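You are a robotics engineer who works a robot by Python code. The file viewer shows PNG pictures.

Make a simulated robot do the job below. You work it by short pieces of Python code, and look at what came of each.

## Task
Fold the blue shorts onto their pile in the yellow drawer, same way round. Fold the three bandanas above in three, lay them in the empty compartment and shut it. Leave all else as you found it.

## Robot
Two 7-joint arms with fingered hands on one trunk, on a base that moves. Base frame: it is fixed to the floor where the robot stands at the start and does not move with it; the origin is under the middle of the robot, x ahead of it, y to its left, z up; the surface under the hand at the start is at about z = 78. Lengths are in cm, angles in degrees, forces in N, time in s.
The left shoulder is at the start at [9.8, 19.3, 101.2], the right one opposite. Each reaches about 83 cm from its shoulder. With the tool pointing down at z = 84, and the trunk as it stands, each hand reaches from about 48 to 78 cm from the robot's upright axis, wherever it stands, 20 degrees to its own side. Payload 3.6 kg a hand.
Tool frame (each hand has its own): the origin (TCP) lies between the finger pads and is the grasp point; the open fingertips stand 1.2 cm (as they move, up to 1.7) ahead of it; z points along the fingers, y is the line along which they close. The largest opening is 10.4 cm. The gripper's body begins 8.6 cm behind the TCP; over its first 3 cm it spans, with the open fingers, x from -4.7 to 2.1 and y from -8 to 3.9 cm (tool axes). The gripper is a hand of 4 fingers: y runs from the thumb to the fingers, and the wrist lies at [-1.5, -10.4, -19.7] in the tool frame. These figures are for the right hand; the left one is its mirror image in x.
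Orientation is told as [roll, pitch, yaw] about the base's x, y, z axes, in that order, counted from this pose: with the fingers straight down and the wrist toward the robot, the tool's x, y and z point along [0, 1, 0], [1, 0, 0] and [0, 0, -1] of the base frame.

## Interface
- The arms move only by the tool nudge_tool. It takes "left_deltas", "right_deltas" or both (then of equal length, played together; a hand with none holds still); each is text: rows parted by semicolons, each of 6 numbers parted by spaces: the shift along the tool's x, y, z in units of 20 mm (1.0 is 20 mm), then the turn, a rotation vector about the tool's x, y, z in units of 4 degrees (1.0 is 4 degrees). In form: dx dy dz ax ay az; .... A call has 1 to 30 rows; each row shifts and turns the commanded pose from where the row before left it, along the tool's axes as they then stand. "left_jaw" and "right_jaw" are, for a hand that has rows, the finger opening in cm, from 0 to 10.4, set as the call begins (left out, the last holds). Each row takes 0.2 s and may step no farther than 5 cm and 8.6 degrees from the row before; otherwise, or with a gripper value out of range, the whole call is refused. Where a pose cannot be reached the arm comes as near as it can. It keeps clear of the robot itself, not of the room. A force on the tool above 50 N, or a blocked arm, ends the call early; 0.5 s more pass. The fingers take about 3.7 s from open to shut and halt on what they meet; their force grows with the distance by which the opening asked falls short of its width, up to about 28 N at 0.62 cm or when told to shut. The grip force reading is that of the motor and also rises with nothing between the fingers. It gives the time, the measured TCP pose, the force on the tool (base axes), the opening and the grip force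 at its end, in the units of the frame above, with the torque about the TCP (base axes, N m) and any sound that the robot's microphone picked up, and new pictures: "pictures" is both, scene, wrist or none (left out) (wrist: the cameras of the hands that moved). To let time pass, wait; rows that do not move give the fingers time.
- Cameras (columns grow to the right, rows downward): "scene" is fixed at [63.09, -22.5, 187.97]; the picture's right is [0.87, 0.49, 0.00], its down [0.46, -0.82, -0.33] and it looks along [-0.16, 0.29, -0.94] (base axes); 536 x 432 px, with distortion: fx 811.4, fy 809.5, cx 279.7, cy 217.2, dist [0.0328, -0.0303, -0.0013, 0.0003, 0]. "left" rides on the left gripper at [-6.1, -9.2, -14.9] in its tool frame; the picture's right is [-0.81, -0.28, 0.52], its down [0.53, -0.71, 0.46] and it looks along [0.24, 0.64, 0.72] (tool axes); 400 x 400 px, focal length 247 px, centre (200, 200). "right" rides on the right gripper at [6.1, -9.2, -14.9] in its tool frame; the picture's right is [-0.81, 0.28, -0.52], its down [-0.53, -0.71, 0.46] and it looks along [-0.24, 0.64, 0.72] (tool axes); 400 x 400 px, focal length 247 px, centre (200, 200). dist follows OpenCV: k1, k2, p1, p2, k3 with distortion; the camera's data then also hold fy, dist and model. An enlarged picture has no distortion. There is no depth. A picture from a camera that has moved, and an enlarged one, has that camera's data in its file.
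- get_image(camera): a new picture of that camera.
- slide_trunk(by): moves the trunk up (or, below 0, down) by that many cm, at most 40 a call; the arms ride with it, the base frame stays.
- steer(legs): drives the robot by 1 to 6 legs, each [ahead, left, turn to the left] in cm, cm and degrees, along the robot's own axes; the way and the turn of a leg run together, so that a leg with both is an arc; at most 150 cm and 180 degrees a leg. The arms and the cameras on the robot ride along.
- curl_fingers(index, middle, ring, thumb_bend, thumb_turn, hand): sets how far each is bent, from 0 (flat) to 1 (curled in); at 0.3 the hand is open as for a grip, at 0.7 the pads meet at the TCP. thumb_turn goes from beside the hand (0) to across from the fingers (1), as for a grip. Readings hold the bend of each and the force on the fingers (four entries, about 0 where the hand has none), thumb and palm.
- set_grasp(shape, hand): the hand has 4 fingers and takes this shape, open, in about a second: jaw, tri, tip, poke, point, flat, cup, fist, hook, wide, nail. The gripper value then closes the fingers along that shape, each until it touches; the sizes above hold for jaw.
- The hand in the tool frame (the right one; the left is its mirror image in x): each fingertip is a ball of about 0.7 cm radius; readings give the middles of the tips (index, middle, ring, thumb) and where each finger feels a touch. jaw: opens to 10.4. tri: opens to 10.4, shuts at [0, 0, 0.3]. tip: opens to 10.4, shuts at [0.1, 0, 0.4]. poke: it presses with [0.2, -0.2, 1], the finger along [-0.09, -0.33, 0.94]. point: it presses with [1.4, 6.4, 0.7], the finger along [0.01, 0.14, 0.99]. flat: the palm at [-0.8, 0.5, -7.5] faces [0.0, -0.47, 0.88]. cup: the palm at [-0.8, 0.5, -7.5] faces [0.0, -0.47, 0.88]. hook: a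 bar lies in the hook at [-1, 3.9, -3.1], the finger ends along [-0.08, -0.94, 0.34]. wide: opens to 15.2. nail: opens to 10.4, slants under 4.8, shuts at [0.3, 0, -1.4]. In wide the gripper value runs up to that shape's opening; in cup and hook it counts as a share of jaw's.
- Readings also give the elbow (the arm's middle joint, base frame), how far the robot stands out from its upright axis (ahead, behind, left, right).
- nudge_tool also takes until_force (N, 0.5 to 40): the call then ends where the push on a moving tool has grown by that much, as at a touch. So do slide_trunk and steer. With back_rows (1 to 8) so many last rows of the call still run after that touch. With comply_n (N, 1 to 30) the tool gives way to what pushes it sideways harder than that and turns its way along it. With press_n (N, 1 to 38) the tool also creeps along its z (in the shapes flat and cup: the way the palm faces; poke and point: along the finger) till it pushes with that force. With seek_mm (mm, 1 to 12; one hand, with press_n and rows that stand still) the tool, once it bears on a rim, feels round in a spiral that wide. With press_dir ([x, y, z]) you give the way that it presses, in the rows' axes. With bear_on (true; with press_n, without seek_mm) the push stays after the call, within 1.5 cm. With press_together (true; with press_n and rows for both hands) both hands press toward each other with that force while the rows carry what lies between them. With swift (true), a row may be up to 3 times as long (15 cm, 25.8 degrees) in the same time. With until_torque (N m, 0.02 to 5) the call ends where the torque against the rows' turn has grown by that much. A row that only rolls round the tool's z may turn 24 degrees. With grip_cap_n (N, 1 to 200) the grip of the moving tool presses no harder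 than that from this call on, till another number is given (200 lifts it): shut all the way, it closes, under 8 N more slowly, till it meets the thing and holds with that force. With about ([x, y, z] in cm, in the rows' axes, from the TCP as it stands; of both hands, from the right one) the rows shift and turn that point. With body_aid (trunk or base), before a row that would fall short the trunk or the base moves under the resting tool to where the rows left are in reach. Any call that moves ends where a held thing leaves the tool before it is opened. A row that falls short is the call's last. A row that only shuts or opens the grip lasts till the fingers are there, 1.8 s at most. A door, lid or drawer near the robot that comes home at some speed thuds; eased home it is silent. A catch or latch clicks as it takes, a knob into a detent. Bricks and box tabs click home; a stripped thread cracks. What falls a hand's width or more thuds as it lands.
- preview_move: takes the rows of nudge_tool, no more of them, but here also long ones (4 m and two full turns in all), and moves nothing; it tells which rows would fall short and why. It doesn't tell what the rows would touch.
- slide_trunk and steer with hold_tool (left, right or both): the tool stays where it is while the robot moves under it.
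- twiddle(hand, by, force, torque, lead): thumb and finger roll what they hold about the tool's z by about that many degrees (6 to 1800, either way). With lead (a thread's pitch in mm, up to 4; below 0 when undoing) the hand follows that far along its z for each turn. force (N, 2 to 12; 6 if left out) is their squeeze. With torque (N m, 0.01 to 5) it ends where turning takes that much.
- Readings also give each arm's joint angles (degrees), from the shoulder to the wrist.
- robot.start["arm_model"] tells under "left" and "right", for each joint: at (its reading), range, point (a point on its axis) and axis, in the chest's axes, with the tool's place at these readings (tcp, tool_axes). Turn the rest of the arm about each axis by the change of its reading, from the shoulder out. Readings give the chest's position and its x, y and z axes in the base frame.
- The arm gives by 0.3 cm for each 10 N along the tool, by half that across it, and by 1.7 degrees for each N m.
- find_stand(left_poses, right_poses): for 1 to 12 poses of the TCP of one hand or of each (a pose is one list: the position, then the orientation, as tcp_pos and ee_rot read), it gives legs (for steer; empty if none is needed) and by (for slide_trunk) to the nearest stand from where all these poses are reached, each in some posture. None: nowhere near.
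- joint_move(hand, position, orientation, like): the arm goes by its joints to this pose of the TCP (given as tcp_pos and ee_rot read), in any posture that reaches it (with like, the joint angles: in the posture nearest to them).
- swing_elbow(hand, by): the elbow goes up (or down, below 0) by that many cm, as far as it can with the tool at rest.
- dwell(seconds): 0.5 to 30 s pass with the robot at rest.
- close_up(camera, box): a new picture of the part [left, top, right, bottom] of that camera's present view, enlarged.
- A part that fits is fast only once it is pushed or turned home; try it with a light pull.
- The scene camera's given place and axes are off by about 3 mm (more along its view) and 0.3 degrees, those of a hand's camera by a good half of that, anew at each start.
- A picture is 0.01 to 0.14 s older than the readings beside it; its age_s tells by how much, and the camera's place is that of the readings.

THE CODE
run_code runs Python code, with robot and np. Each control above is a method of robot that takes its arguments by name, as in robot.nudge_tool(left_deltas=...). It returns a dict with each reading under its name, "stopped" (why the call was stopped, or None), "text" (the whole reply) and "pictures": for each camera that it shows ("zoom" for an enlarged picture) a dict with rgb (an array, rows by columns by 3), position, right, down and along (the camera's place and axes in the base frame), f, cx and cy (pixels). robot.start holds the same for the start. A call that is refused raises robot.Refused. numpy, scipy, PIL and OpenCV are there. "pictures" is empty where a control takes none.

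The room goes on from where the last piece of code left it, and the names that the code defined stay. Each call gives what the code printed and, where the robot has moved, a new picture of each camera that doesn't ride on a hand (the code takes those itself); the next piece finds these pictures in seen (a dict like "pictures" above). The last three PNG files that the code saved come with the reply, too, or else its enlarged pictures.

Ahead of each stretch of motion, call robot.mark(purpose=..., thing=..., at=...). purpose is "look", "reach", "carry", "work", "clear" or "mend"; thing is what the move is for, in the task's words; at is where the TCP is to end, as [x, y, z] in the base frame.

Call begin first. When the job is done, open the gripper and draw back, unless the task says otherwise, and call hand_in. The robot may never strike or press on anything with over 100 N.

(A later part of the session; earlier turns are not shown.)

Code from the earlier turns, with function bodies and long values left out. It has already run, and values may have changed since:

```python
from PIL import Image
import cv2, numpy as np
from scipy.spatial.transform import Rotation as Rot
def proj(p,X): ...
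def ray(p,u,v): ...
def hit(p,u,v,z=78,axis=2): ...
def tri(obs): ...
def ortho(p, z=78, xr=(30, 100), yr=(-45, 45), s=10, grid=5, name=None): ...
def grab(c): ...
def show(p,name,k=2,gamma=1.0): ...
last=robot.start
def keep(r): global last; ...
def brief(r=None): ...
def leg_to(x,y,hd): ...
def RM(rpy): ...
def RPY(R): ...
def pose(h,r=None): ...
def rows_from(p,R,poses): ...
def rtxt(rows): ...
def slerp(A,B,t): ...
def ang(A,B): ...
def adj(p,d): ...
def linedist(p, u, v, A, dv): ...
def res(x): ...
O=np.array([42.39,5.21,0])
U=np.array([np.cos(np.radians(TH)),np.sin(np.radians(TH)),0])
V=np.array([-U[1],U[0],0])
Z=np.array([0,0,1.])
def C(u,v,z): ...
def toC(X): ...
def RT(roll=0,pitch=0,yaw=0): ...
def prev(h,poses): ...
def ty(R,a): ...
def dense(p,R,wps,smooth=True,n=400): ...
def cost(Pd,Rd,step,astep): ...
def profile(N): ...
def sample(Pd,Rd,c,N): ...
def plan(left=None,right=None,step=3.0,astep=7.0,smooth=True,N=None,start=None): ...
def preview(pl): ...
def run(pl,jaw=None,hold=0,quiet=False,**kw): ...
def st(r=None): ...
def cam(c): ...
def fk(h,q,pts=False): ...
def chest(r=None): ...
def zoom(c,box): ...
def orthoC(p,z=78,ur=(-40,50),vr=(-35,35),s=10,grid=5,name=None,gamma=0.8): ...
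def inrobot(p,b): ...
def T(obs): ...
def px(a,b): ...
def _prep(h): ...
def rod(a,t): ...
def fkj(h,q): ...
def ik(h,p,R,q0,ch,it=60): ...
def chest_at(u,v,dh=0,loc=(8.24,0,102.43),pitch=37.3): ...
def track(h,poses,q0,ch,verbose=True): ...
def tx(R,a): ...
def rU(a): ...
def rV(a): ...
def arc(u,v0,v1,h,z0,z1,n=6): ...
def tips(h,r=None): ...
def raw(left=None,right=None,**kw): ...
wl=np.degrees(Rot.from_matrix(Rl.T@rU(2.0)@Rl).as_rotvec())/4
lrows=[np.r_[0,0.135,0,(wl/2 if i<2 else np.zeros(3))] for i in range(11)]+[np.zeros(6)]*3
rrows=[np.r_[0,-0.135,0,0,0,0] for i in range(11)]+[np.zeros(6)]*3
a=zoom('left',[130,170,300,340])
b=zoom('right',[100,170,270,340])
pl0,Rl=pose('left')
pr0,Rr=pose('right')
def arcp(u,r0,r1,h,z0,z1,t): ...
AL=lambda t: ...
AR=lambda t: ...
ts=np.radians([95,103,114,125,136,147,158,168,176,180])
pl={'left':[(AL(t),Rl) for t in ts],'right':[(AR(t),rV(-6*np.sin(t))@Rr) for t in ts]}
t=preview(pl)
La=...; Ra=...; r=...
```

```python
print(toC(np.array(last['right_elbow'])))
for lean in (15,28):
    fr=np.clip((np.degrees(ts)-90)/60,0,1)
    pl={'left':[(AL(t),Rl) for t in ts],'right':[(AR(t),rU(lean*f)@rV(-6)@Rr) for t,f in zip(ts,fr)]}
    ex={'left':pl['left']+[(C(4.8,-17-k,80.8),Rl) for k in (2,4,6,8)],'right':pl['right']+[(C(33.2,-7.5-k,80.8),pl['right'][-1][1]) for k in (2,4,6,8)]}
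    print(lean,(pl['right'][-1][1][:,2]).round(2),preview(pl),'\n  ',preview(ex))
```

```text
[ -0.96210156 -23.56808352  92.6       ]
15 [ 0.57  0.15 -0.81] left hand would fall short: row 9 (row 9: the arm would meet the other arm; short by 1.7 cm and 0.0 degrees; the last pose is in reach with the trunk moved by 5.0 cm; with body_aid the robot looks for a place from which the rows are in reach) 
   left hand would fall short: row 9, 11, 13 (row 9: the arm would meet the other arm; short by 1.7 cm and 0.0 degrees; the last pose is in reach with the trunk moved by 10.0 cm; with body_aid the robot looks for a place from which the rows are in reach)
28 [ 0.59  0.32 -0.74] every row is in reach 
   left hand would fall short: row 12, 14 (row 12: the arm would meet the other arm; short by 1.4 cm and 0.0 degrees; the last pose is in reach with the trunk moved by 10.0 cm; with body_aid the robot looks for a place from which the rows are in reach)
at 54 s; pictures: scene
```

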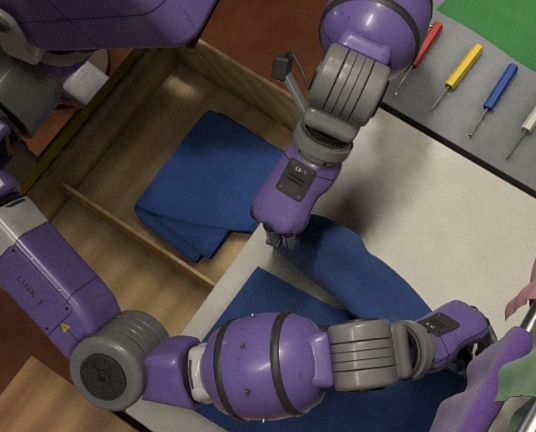

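```python
r=keep(robot.swing_elbow(hand='right',by=10));st();print(toC(np.array(last['right_elbow'])))
lean=18
pl={'left':[(AL(t),Rl) for t in ts],'right':[(AR(t),rU(lean*f)@rV(-6)@Rr) for t,f in zip(ts,fr)]}
ex={'left':pl['left']+[(C(4.8,-17-k,80.8),Rl) for k in (2,4,6,8)],'right':pl['right']+[(C(33.2,-7.5-k,80.8),pl['right'][-1][1]) for k in (2,4,6,8)]}
t=preview(pl);print(t,preview(ex))
if 'every row' in t:
    r=run(pl);print(last['right_fingertips'])
    La=cam('left');Ra=cam('right');show(La,'a.png',2,0.6);show(Ra,'b.png',2,0.6);show(cam('scene'),'c.png',2,0.7)
```

```text
t 55.3 base [2.65, 11.41, -4.4] trunk [-24.0, 29.7] stopped: None
  left uvz [ 4.91  0.55 93.6 ] rpy [  0.   -1.  -89.9] F [0.1, 0.0, -0.5] w 0.0 gf 27.9 q [131, 33, -72, 108, 108, -71, -14]
  right uvz [33.35  0.42 86.06] rpy [-33.9  -3.2  82.3] F [0.1, 0.0, -0.2] w 0.0 gf 12.0 q [130, 26, -93, 69, 99, -38, -53]
[ -0.87464426 -27.07270207 102.8       ]
every row is in reach every row is in reach
t 57.9 base [2.65, 11.41, -4.4] trunk [-24.0, 29.7] stopped: None
  left uvz [  4.76 -16.97  81.51] rpy [  0.1  -1.  -89.9] F [0.2, 0.1, 0.0] w 0.0 gf 28.5 q [123, 5, -86, 90, 90, -56, -6]
  right uvz [33.13 -7.55 81.54] rpy [-31.4 -21.6  82. ] F [0.3, -0.3, 0.3] w 0.0 gf 12.0 q [111, 38, -74, 68, 121, -36, -83]
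  >> left joints allow a turn about the tool's z of: [70.0, -110.0] | right joints allow a turn about the tool's z of: [20.0, -60.0] | stops so far: 1
[[0.61, 0.71, 0.53], [-1.31, 0.3, 0.61], [-2.75, 0.03, 0.11], [-0.12, -1.07, 0.37]]
at 58 s; pictures: scene, a.png, b.png, c.png
```

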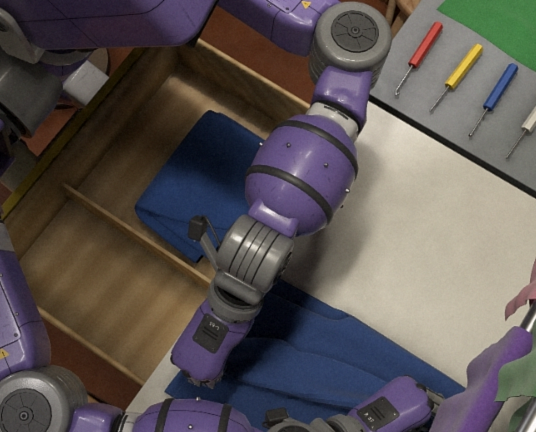

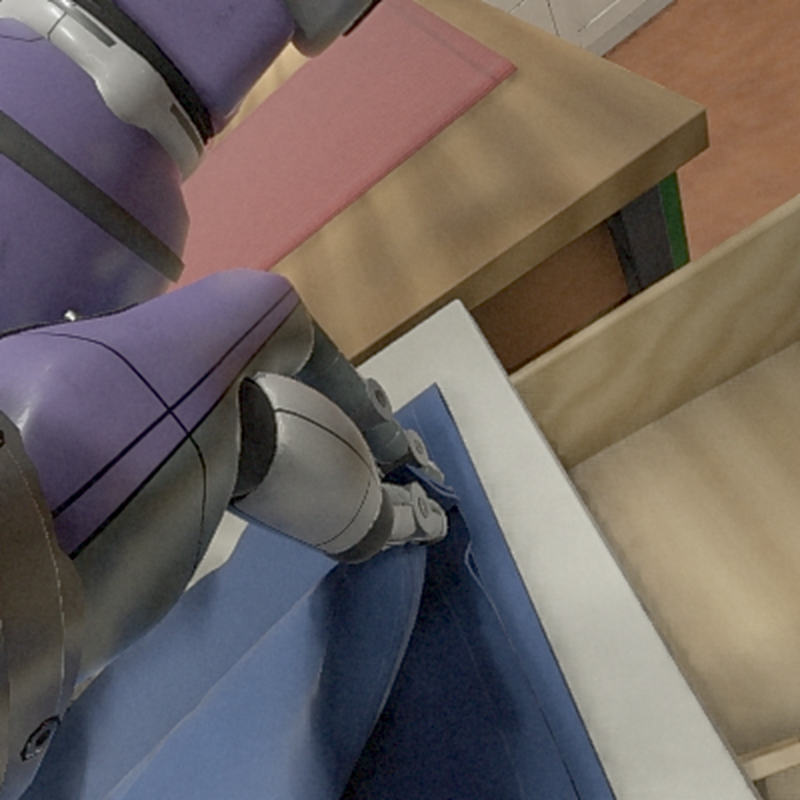

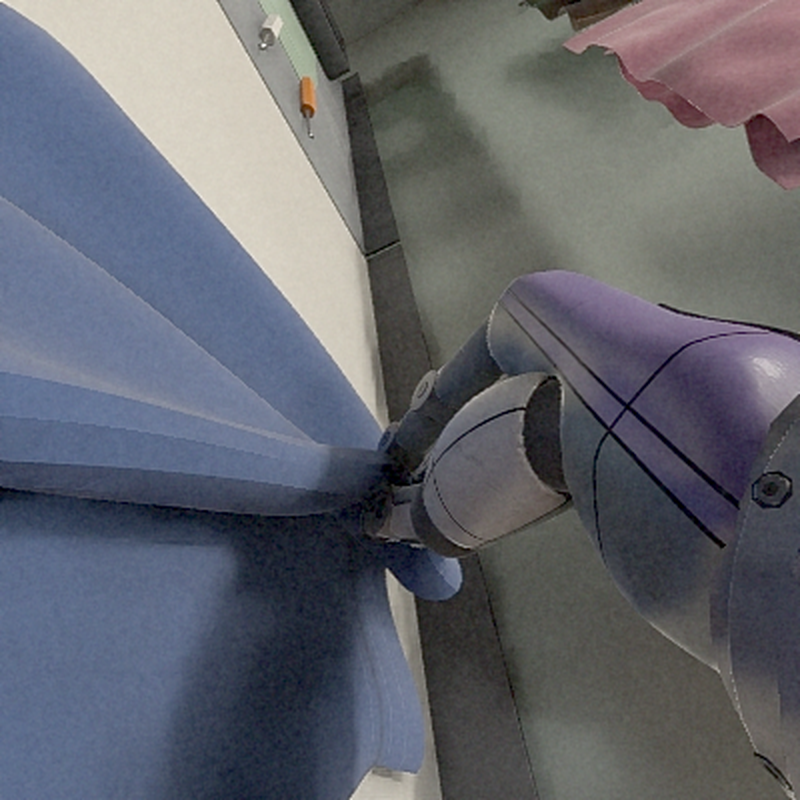

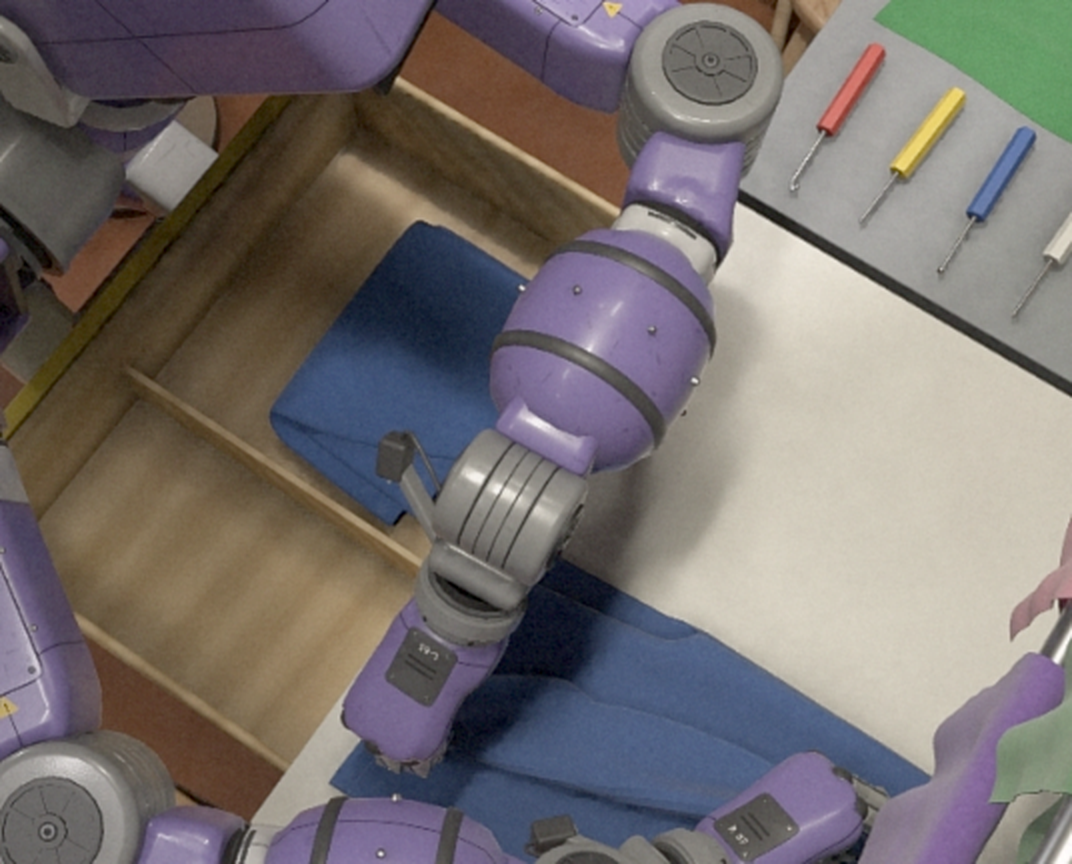

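```python
Rr1=pose('right')[1];Rr2=rU(4)@rV(-4)@Rr
vsL=[-17,-17.3,-18,-19,-20.2,-21.4,-22.6,-23.8,-25,-25.8];zL=[81,80.6,80.5,80.5,80.5,80.5,80.5,80.5,80.7,81.3]
vsR=[-7.6,-7.9,-8.7,-9.8,-11.1,-12.4,-13.7,-15,-16.3,-17.2];zR=[81.2,80.9,80.8,80.8,80.8,80.8,80.8,80.8,81,81.6]
pl={'left':[(C(4.8,v,z),Rl) for v,z in zip(vsL,zL)]+[(C(4.5,-25.5,83.5),Rl),(C(4,-24,86),Rl)],
    'right':[(C(33.1,v,z),slerp(Rr1,Rr2,min(1,i/5))) for i,(v,z) in enumerate(zip(vsR,zR))]+[(C(32.5,-18,83.5),Rr2),(C(31,-19,86),Rr2)]}
t=preview(pl);print(t)
if 'every row' in t:
    r=run(pl,jaw={'left':4,'right':4})
    La=cam('left');Ra=cam('right');show(La,'a.png',2,0.6);show(Ra,'b.png',2,0.6);show(cam('scene'),'c.png',2,0.7)
```

```text
every row is in reach
t 60.8 base [2.64, 11.41, -4.4] trunk [-24.0, 29.7] stopped: None
  left uvz [  3.94 -24.03  86.06] rpy [  0.4  -1.4 -89.9] F [-0.1, 0.2, 0.0] w 4.1 gf 0.0 q [130, -8, -86, 77, 95, -56, -6]
  right uvz [ 30.98 -19.    86.  ] rpy [-31.4  -7.3  82. ] F [0.1, 0.1, 0.0] w 4.1 gf 0.2 q [122, 49, -79, 70, 115, -51, -80]
  >> left joints allow a turn about the tool's z of: [30.0, -80.0] | right joints allow a turn about the tool's z of: [30.0, -60.0] | stops so far: 1
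at 61 s; pictures: scene, a.png, b.png, c.png
```

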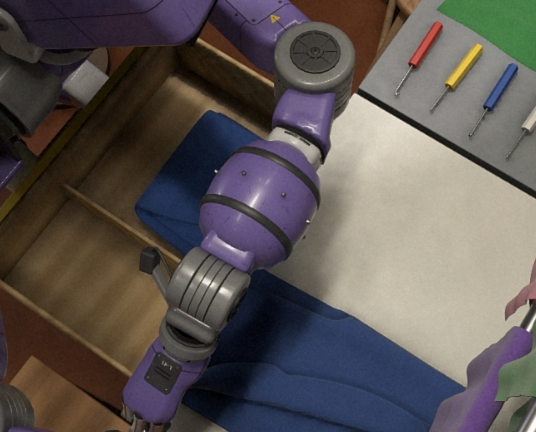

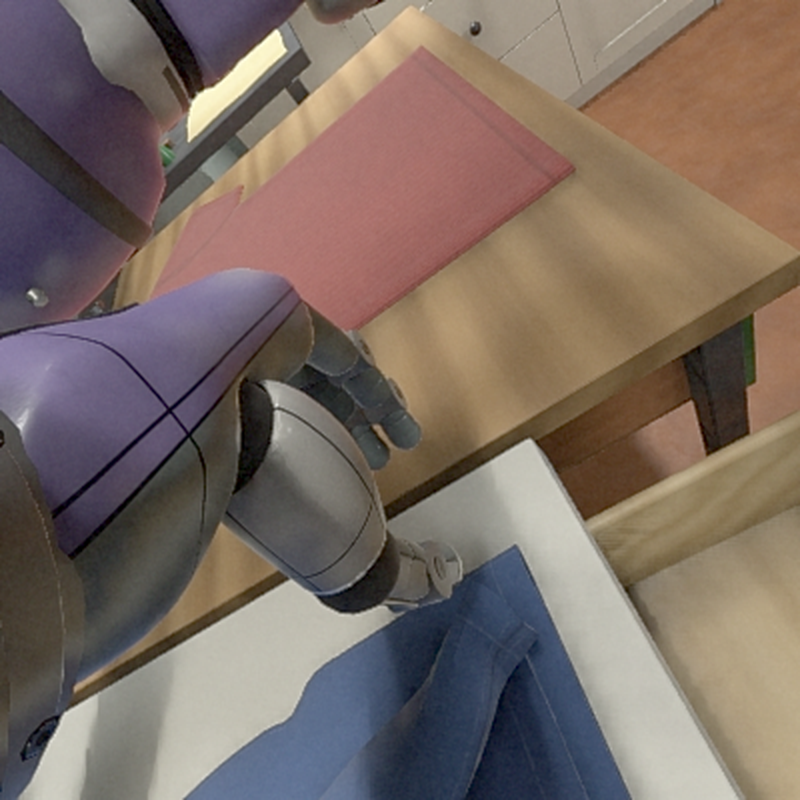

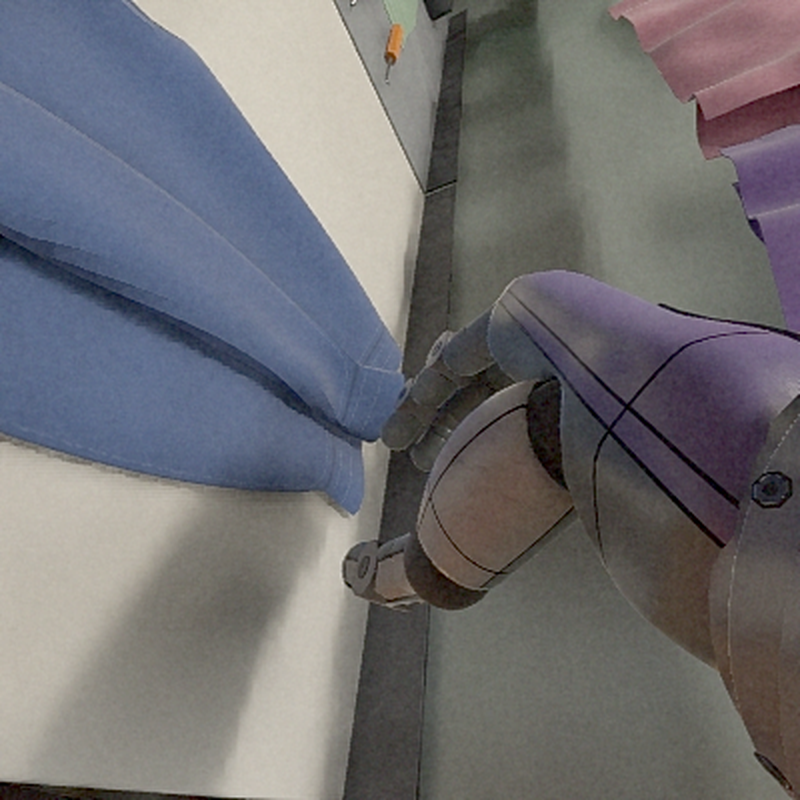

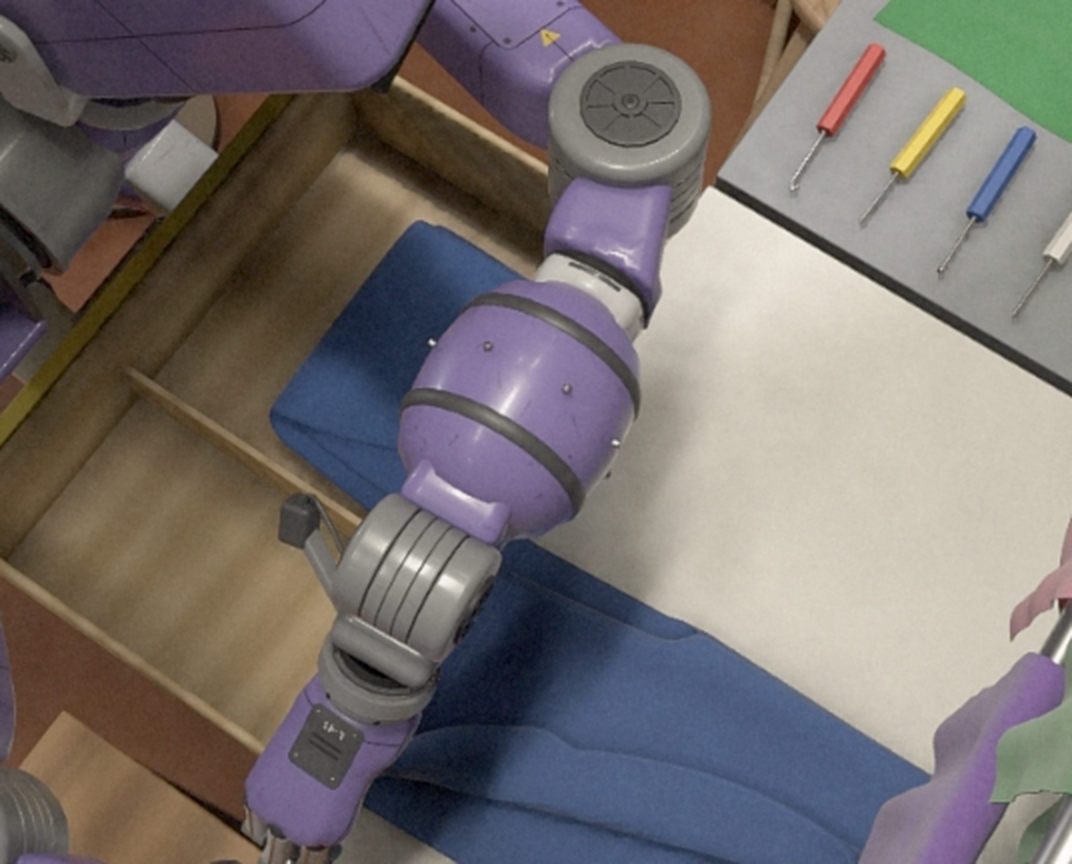

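```python
Sa=cam('scene')
ims=[orthoC(p,z=79.2,ur=(-1,43),vr=(-28,6),s=13,gamma=0.6) for p in (Sa,La,Ra)]
Image.fromarray(np.hstack(ims)).save('a.png')
a=zoom('left',[130,250,290,400]);show(a,'b.png',2,0.55)
b=zoom('right',[90,130,230,270]);show(b,'c.png',2,0.55)
```

```text
at 61 s; pictures: a.png, b.png, c.png
```

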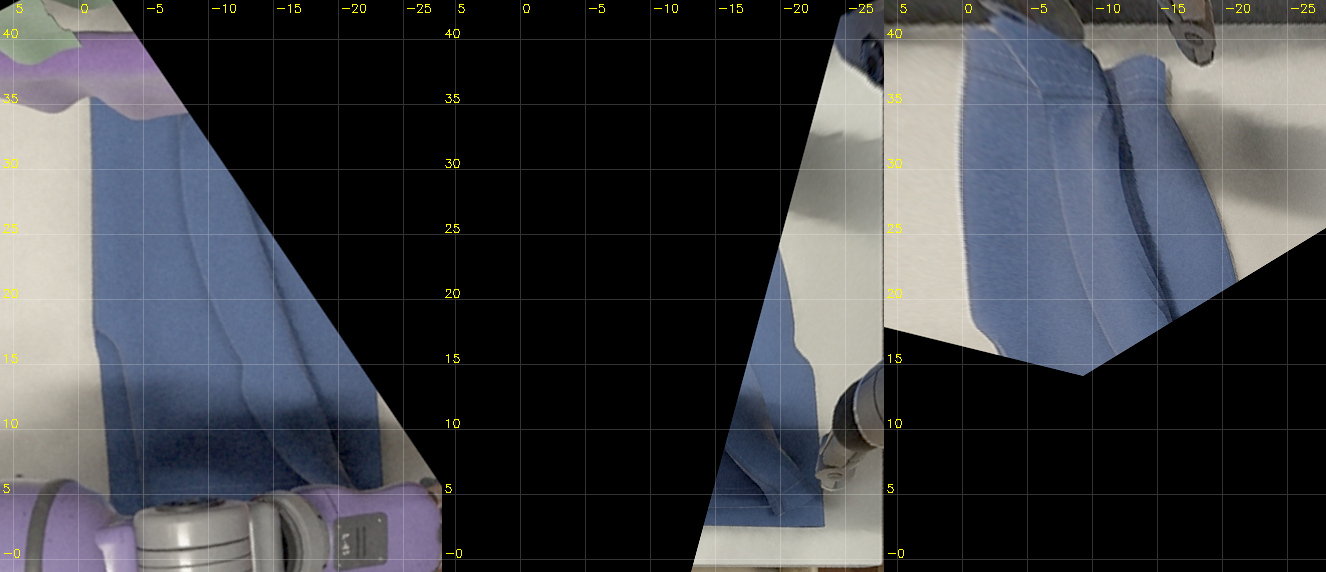

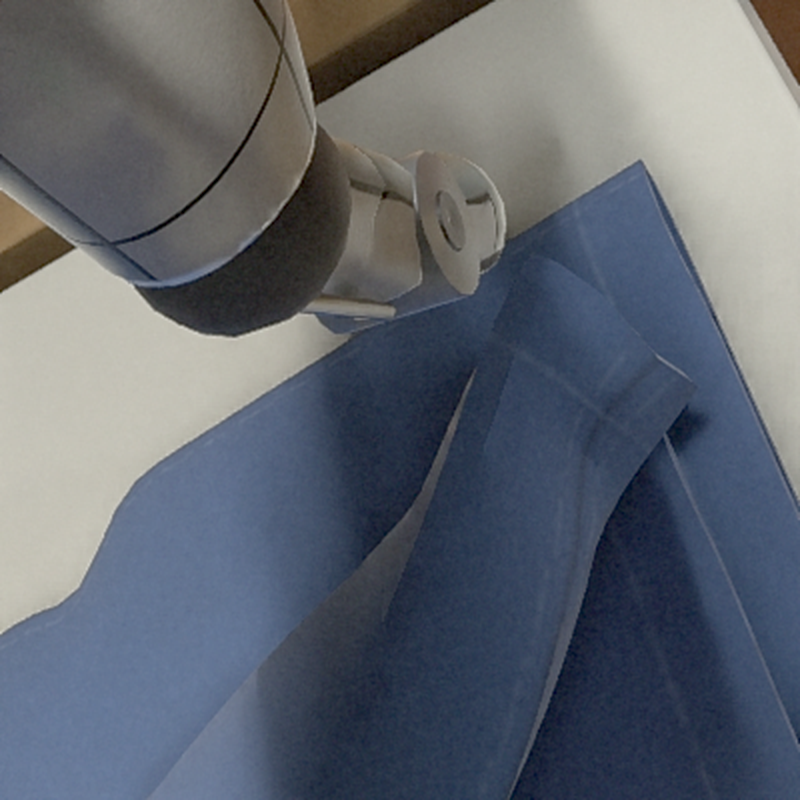

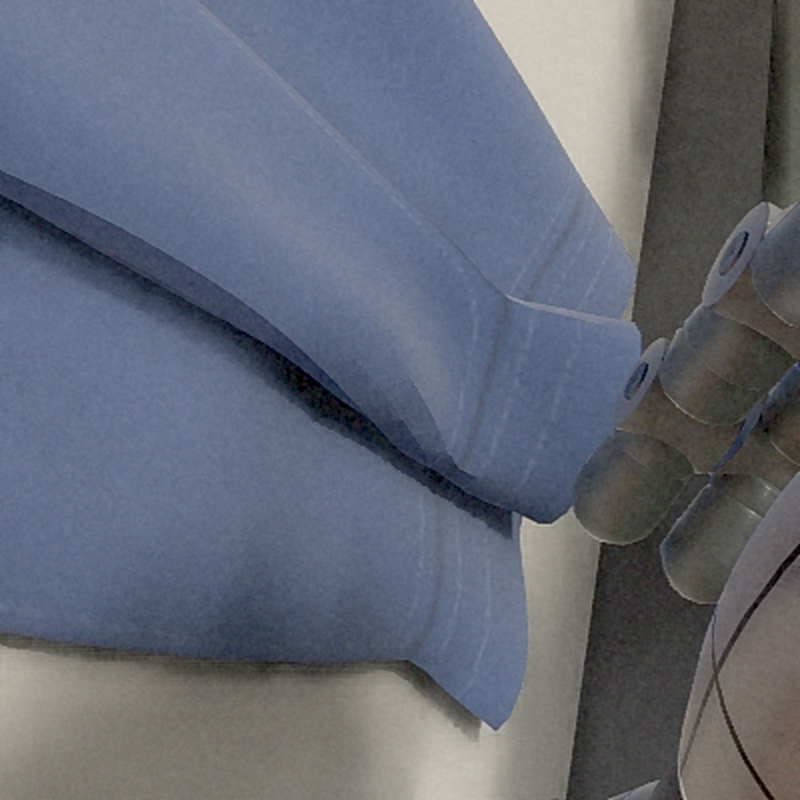

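```python
Ra_=RT(0,-32,-90)      # anchor: leaning to the left
Rs=RT(-6,0,17)
print(Rs[:,2].round(2))
Pa=C(18.5,-2.8,79.6);Ps=C(20.2,-9.3,80.1)
for nm,P,R,t in (('L',Pa,Ra_,[[-0.6,0.7,0.4],[1.1,0.7,0.4],[2.7,0.8,0],[0,-0.8,0.3]]),('R',Ps,Rs,[[0.6,5.85,0.28],[-1.1,5.9,0.4],[-2.8,6,0],[0,-5.9,0.22]])):
    print(nm,toC(P+np.array(t)@R.T).round(2).tolist())
pl=plan(left=[(C(8,-8,88),RT(0,-15,-90)),(C(16,0,86),Ra_),(Pa+2.5*Z,Ra_)],right=[(C(27,-19,88),slerp(pose('right')[1],Rs,0.4)),(C(22,-14,87),Rs),(Ps+3*Z,Rs)],step=2.8)
print(len(pl['left']),preview(pl))
ex={'left':pl['left']+[(Pa,Ra_)]*5,'right':pl['right']+[(Ps+d*C(0.29,-0.96,0)-d*O,Rs) for d in (0,3,6,9,13)]}
print(preview(ex))
```

```text
[ 0.02 -0.1  -0.99]
L [[17.9, -3.61, 79.63], [19.6, -3.61, 79.63], [21.2, -3.48, 80.02], [18.5, -2.28, 78.92]]
R [[25.63, -7.05, 79.76], [26.17, -8.66, 79.82], [26.75, -10.21, 80.39], [14.56, -11.05, 79.88]]
15 every row is in reach
every row is in reach
at 61 s; pictures: scene
```

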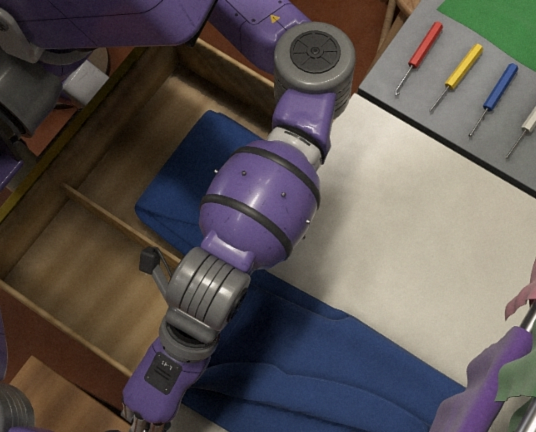

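```python
Rs=RT(-5,0,20);Ps=C(20.2,-8.9,80.0);Pa=C(18.5,-2.4,79.8)
robot.mark(purpose='mend',thing='blue shorts',at=Ps.round(1).tolist())
pl=plan(left=[(C(8,-8,88),RT(0,-15,-90)),(C(16,0,86),Ra_),(Pa+2*Z,Ra_),(Pa,Ra_)],right=[(C(27,-19,88),slerp(pose('right')[1],Rs,0.4)),(C(22,-13,87),Rs),(Ps+3*Z,Rs),(Ps,Rs)],step=2.5)
t=preview(pl);print(t)
if 'every row' in t:
    r=run(pl,jaw={'left':0.5,'right':10.4});print(tips('left'),tips('right'),r['left_finger forces'],r['right_finger forces'])
    La=cam('left');Ra=cam('right');show(La,'a.png',2,0.6);show(Ra,'b.png',2,0.6);show(cam('scene'),'c.png',2,0.7)
```

```text
every row is in reach
t 64.6 base [2.65, 11.41, -4.4] trunk [-24.0, 29.7] stopped: None
  left uvz [18.59 -2.39 80.01] rpy [  0.4 -31.8 -90.2] F [0.4, -0.4, 2.8] w 0.47 gf 0.0 q [101, 25, -63, 73, 122, -56, -67]
  right uvz [20.18 -8.91 79.98] rpy [-5.3  0.1 20.4] F [0.4, 0.2, -0.1] w 9.55 gf 0.0 q [134, 44, -101, 106, 61, -60, 50]
  >> left joints allow a turn about the tool's z of: [60.0, -30.0] | right joints allow a turn about the tool's z of: [170.0, -130.0] | stops so far: 1
[[18.01 -3.43 80.16]
 [19.65 -3.42 80.22]
 [21.43 -3.23 80.4 ]
 [18.57 -1.93 79.57]] [[ 25.45  -6.38  79.74]
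 [ 25.98  -7.89  79.69]
 [ 26.76  -9.5   80.22]
 [ 14.54 -11.01  79.89]] [0.0, 0.0, 0.1, 0.0, 0.0, 0.0] [0.0, 0.1, 0.1, 0.0, 0.0, 0.0]
at 66 s; pictures: scene, a.png, b.png, c.png
```

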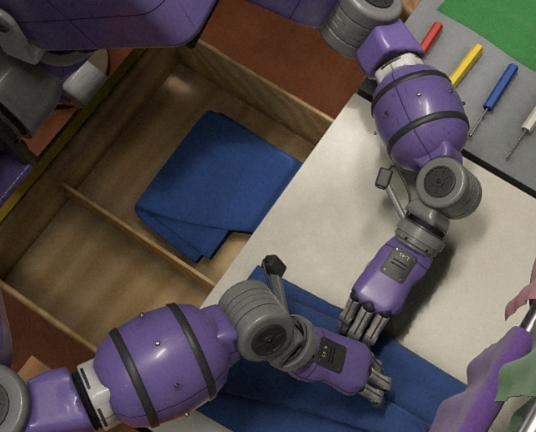

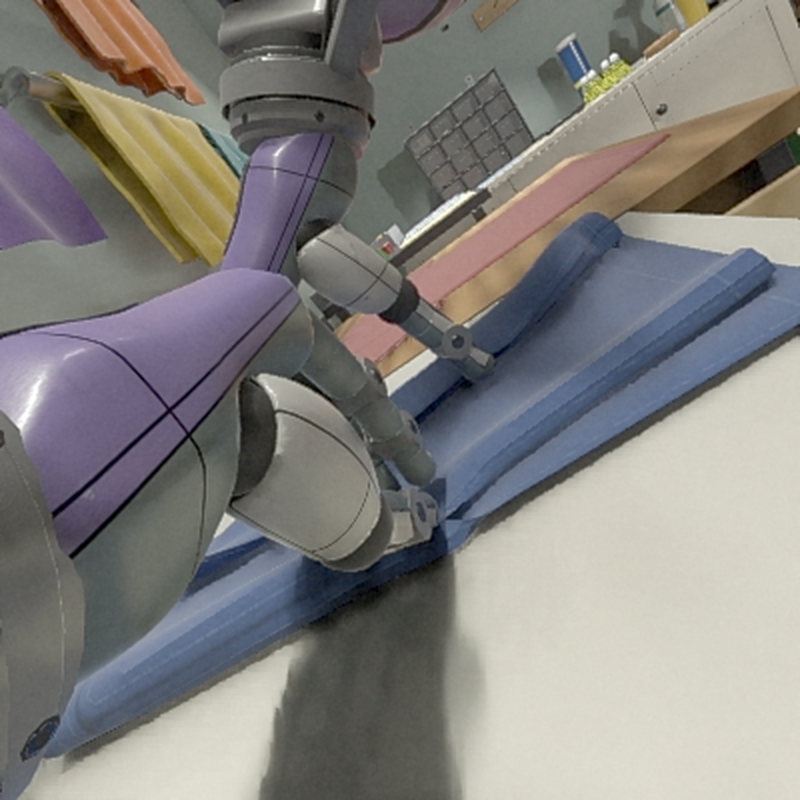

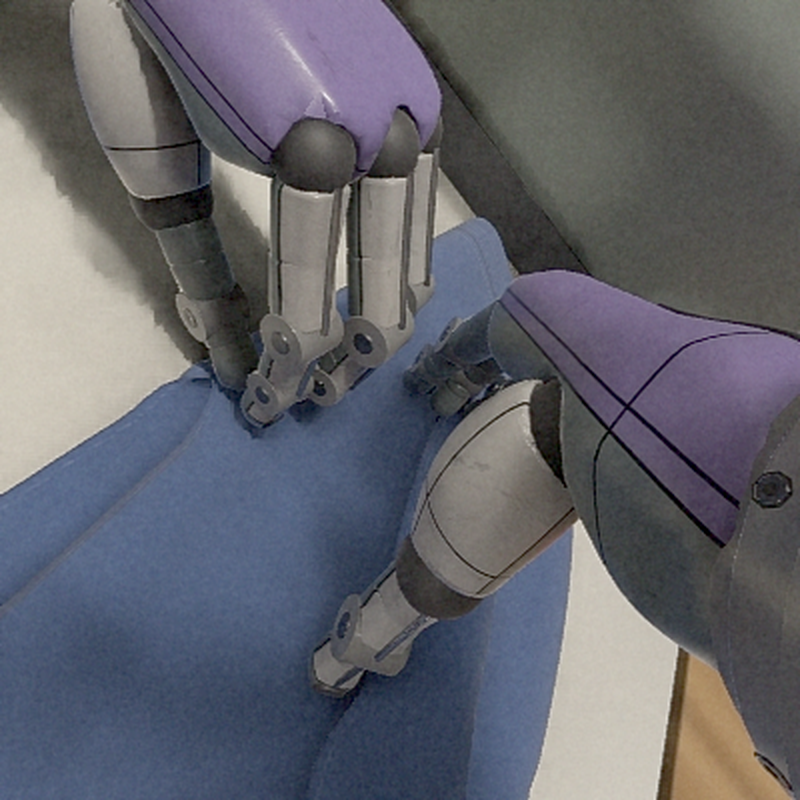

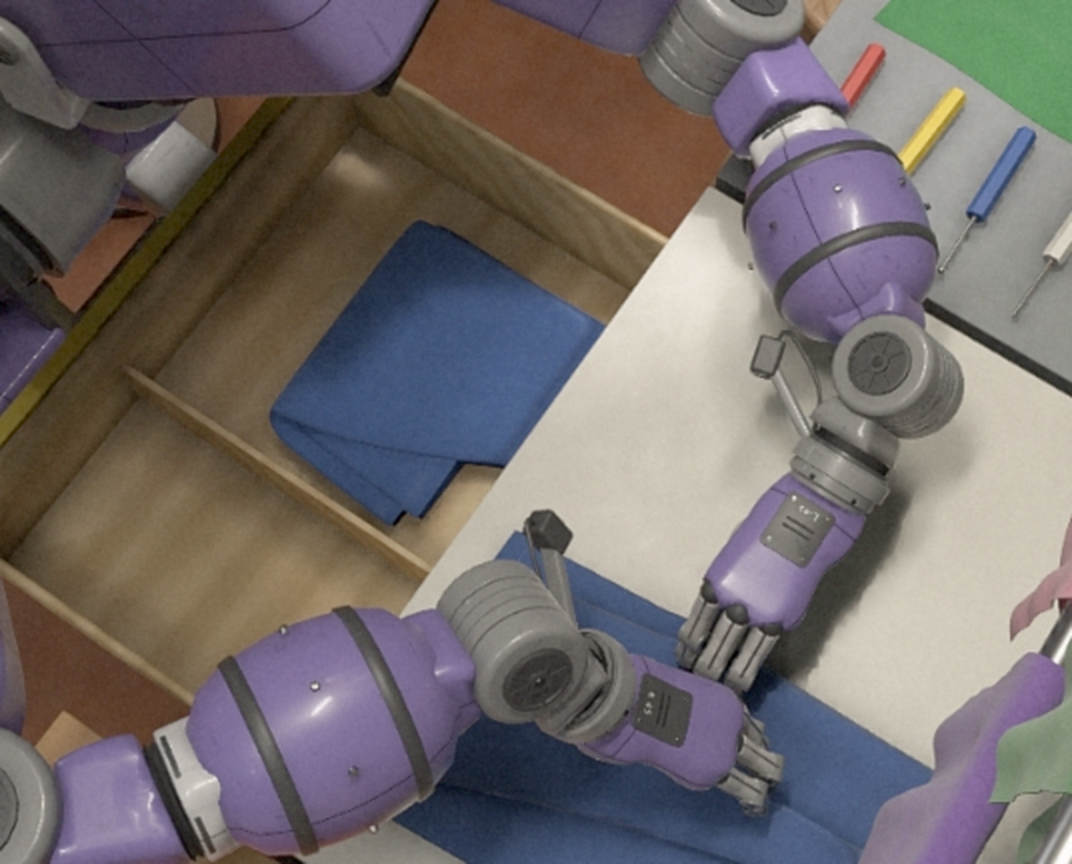

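```python
dS=0.3*U-0.954*V
p,R=pose('right');p[2]=79.9
r=run({'right':[(p+d*dS,R) for d in (0.5,1.4,2.4,3.4,4.4,5.3,6)]});print(tips('right'))
La=cam('left');Ra=cam('right');show(La,'a.png',2,0.6);show(Ra,'b.png',2,0.6);show(cam('scene'),'c.png',2,0.7)
```

```text
t 70.1 base [2.65, 11.41, -4.4] trunk [-24.0, 29.7] stopped: None
  left uvz [18.59 -2.4  80.13] rpy [  0.4 -31.8 -90.2] F [0.3, -0.3, 4.9] w 0.51 gf 0.1 q [101, 25, -63, 73, 122, -56, -67]
  right uvz [ 21.96 -14.69  79.91] rpy [-5.2  0.1 20.4] F [0.1, 0.3, 0.1] w 9.55 gf 0.2 q [133, 51, -100, 102, 66, -56, 38]
  >> right joints allow a turn about the tool's z of: [160.0, -110.0] | stops so far: 1
[[ 27.23 -12.16  79.67]
 [ 27.76 -13.68  79.62]
 [ 28.54 -15.28  80.15]
 [ 16.32 -16.8   79.82]]
at 72 s; pictures: scene, a.png, b.png, c.png
```

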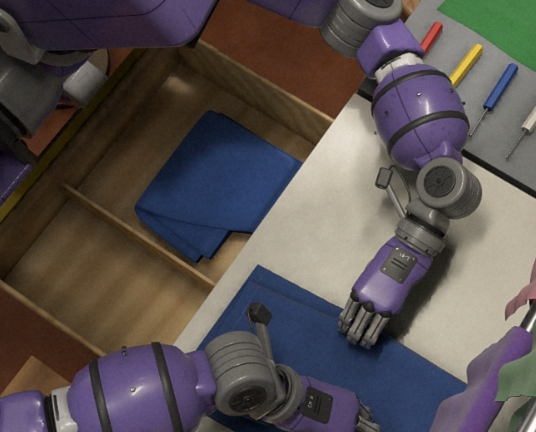

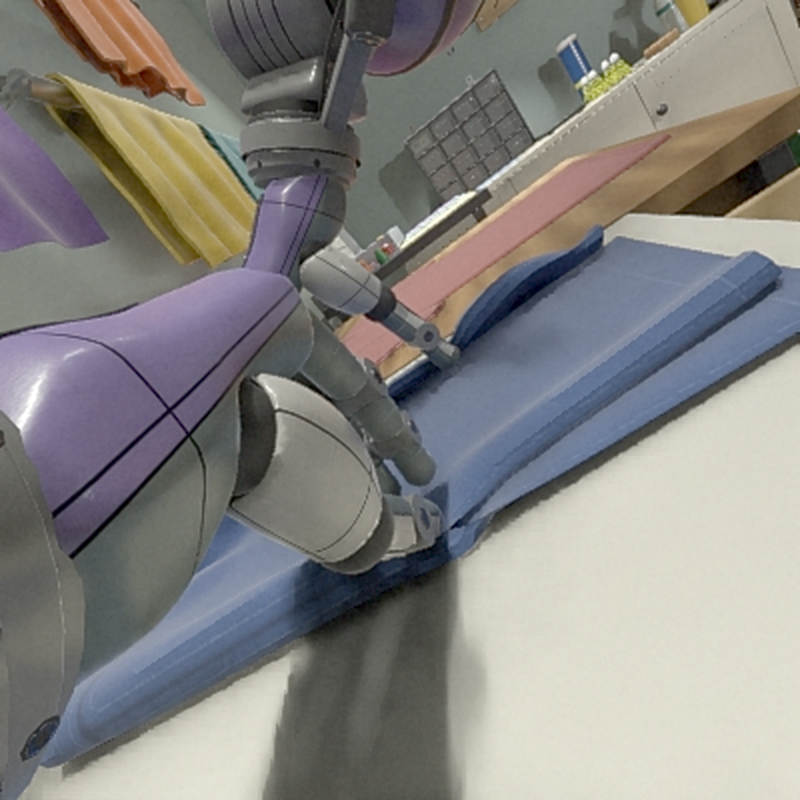

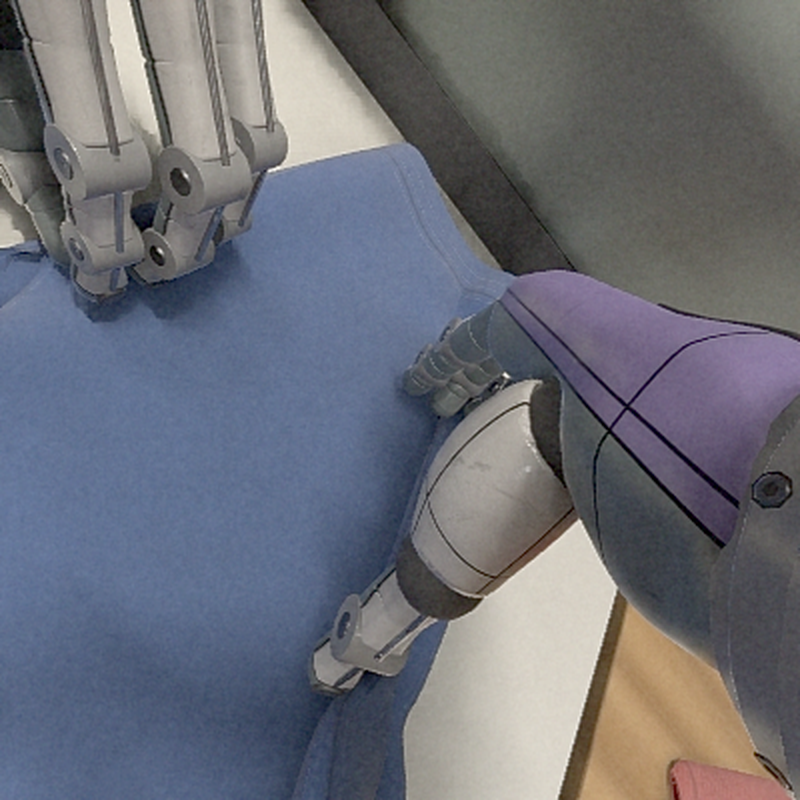

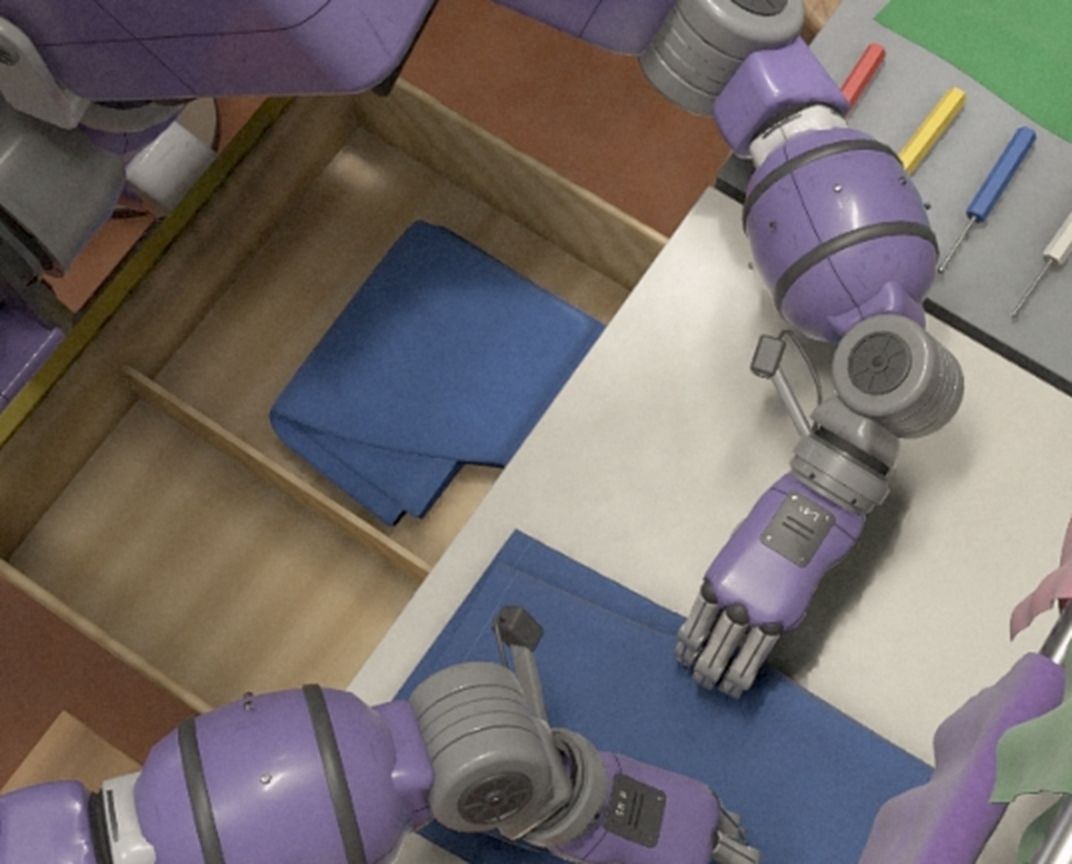

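```python
p,R=pose('right');p[2]=79.8
r=run({'right':[(p+d*dS,R) for d in (0.6,1.6,2.7,3.8,4.9,6,7.1,8.2)]+[(p+9.2*dS+1.0*Z,R),(p+9.6*dS+3*Z,R),(p+9.6*dS+5*Z,R)]});print(tips('right'))
La=cam('left');Ra=cam('right');show(La,'a.png',2,0.6);show(Ra,'b.png',2,0.6);Sa=cam('scene')
ims=[orthoC(p,z=79.0,ur=(-1,43),vr=(-28,6),s=13,gamma=0.6) for p in (Sa,La,Ra)]
Image.fromarray(np.hstack(ims)).save('c.png')
```

```text
t 76.5 base [2.65, 11.41, -4.4] trunk [-24.0, 29.7] stopped: None
  left uvz [18.6  -2.38 80.1 ] rpy [  0.4 -31.8 -90.2] F [0.0, 0.0, 4.6] w 0.47 gf 0.0 q [101, 25, -64, 73, 122, -56, -67]
  right uvz [ 24.77 -23.85  84.8 ] rpy [-5.3  0.1 20.4] F [0.1, 0.2, -0.1] w 9.55 gf 0.0 q [137, 57, -98, 90, 81, -56, 16]
  >> right joints allow a turn about the tool's z of: [150.0, -80.0] | stops so far: 1
[[ 30.04 -21.32  84.56]
 [ 30.57 -22.84  84.51]
 [ 31.35 -24.44  85.04]
 [ 19.13 -25.96  84.71]]
at 78 s; pictures: scene, a.png, b.png, c.png
```

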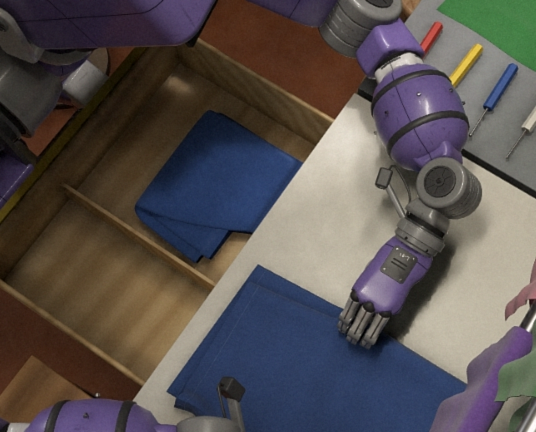

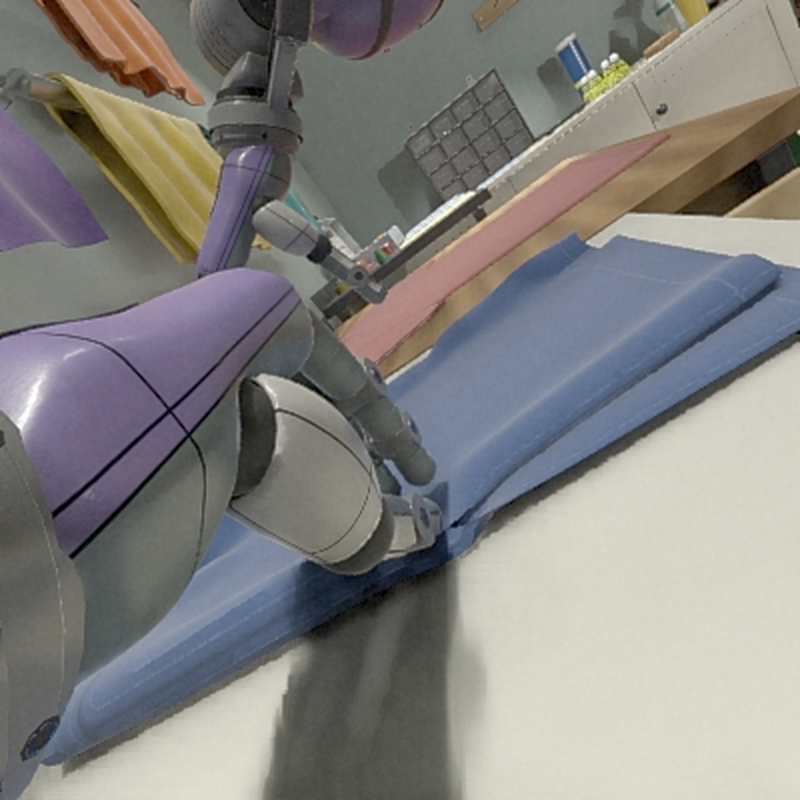

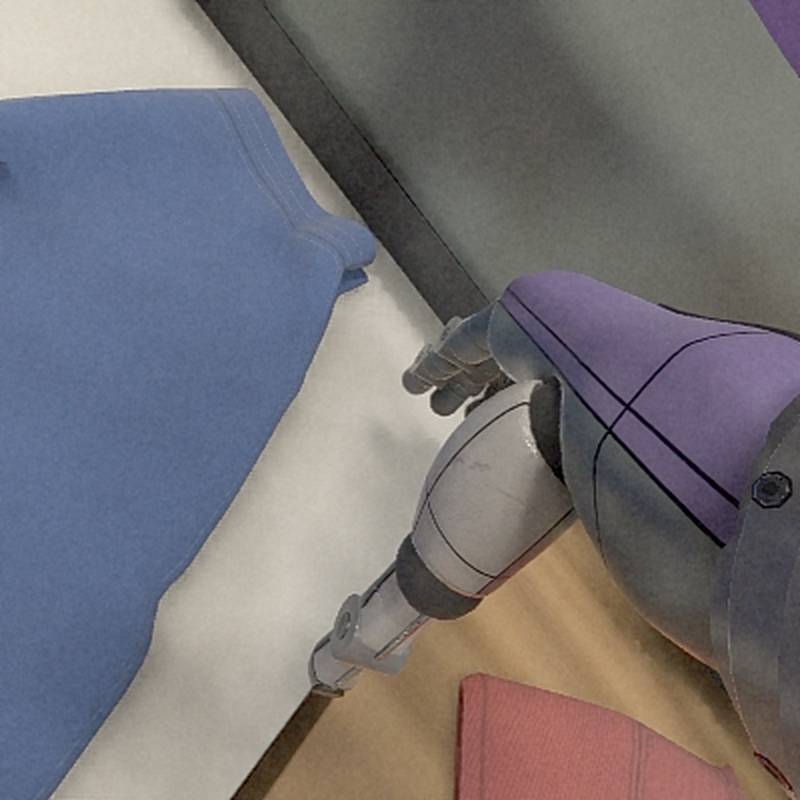

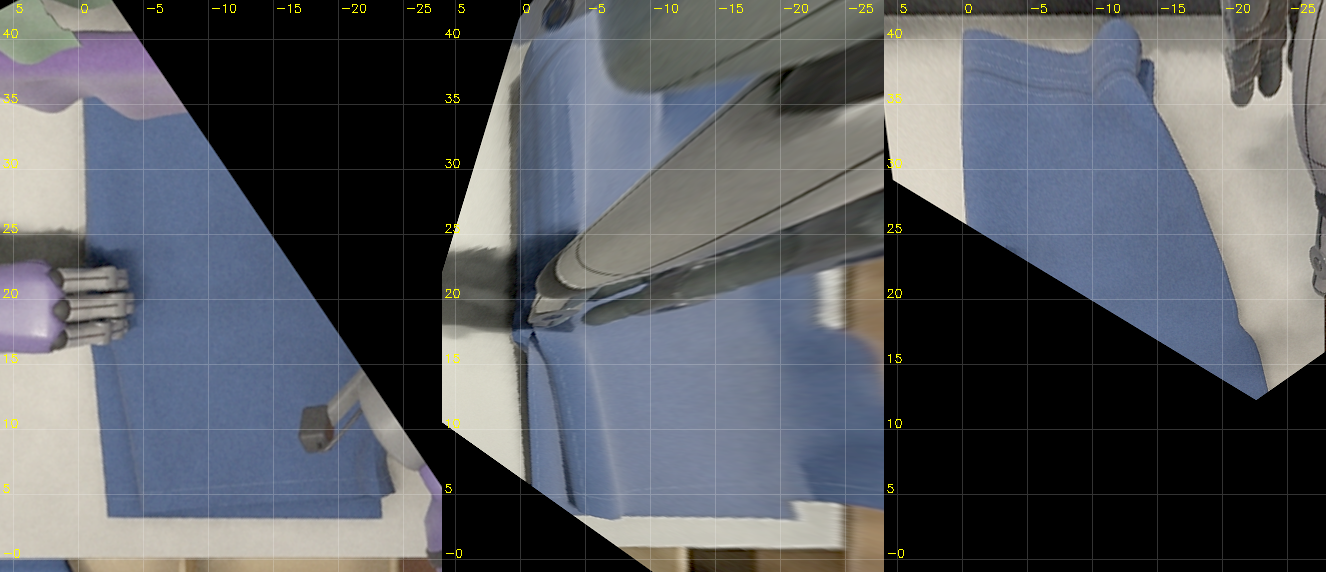

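```python
RL=RT(-15,-3,0);RR=RT(15,-3,0)
PL=C(19.3,-4.6,80.6);PR=C(19.3,-17.2,80.6)
robot.mark(purpose='reach',thing='blue shorts',at=PL.round(1).tolist())
p,R=pose('left')
pl=plan(left=[(p+2.5*Z+0.3*V,R),(C(19,-1.5,85.5),slerp(R,RL,0.6)),(PL+3*Z,RL),(PL,RL)],right=[(C(21,-20,85),slerp(pose('right')[1],RR,0.7)),(PR+3*Z,RR),(PR,RR)],step=2.0,astep=7.5)
t=preview(pl);print(len(pl['left']),t)
if 'every row' in t:
    r=run(pl,jaw={'left':6.2,'right':6.2})
    r=raw([np.zeros(6)]*5,[np.zeros(6)]*5,press_n=7)
    print(tips('left'),tips('right'),r['left_finger forces'],r['right_finger forces'])
    La=cam('left');Ra=cam('right');show(La,'a.png',2,0.6);show(Ra,'b.png',2,0.6);show(cam('scene'),'c.png',2,0.7)
```

```text
17 every row is in reach
t 82.1 base [2.65, 11.41, -4.4] trunk [-24.0, 29.7] stopped: None
  left uvz [19.31 -4.62 80.4 ] rpy [-15.   -2.8  -0.2] F [0.0, 0.1, 0.2] w 6.28 gf 0.1 q [122, 19, -88, 99, 46, -72, 90]
  right uvz [ 19.36 -17.18  80.58] rpy [14.9 -3.   0. ] F [0.0, -0.1, 0.0] w 6.32 gf 0.0 q [130, 64, -98, 111, 63, -49, 63]
  >> left joints allow a turn about the tool's z of: [50.0, -100.0] | right joints allow a turn about the tool's z of: [150.0, -180.0] | stops so far: 1
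t 83.6 base [2.65, 11.41, -4.4] trunk [-24.0, 29.7] stopped: None
  left uvz [19.37 -4.78 79.65] rpy [-15.   -2.9  -0.2] F [-0.6, 1.5, 5.7] w 6.24 gf 0.0 q [121, 18, -88, 98, 45, -72, 90]
  right uvz [ 19.43 -16.85  79.65] rpy [14.9 -3.   0.1] F [0.1, -1.4, 5.8] w 6.32 gf 0.1 q [129, 63, -99, 110, 62, -48, 64]
[[23.15 -5.45 79.69]
 [23.2  -3.9  79.24]
 [23.3  -2.1  79.18]
 [15.48 -4.74 79.21]] [[ 23.15 -16.17  79.57]
 [ 23.25 -17.79  79.19]
 [ 23.39 -19.51  79.09]
 [ 15.55 -16.74  79.13]] [0.0, 0.0, 0.1, 0.0, 0.0, 0.1] [0.0, 0.0, 0.2, 0.0, 0.0, 0.1]
at 84 s; pictures: scene, a.png, b.png, c.png
```

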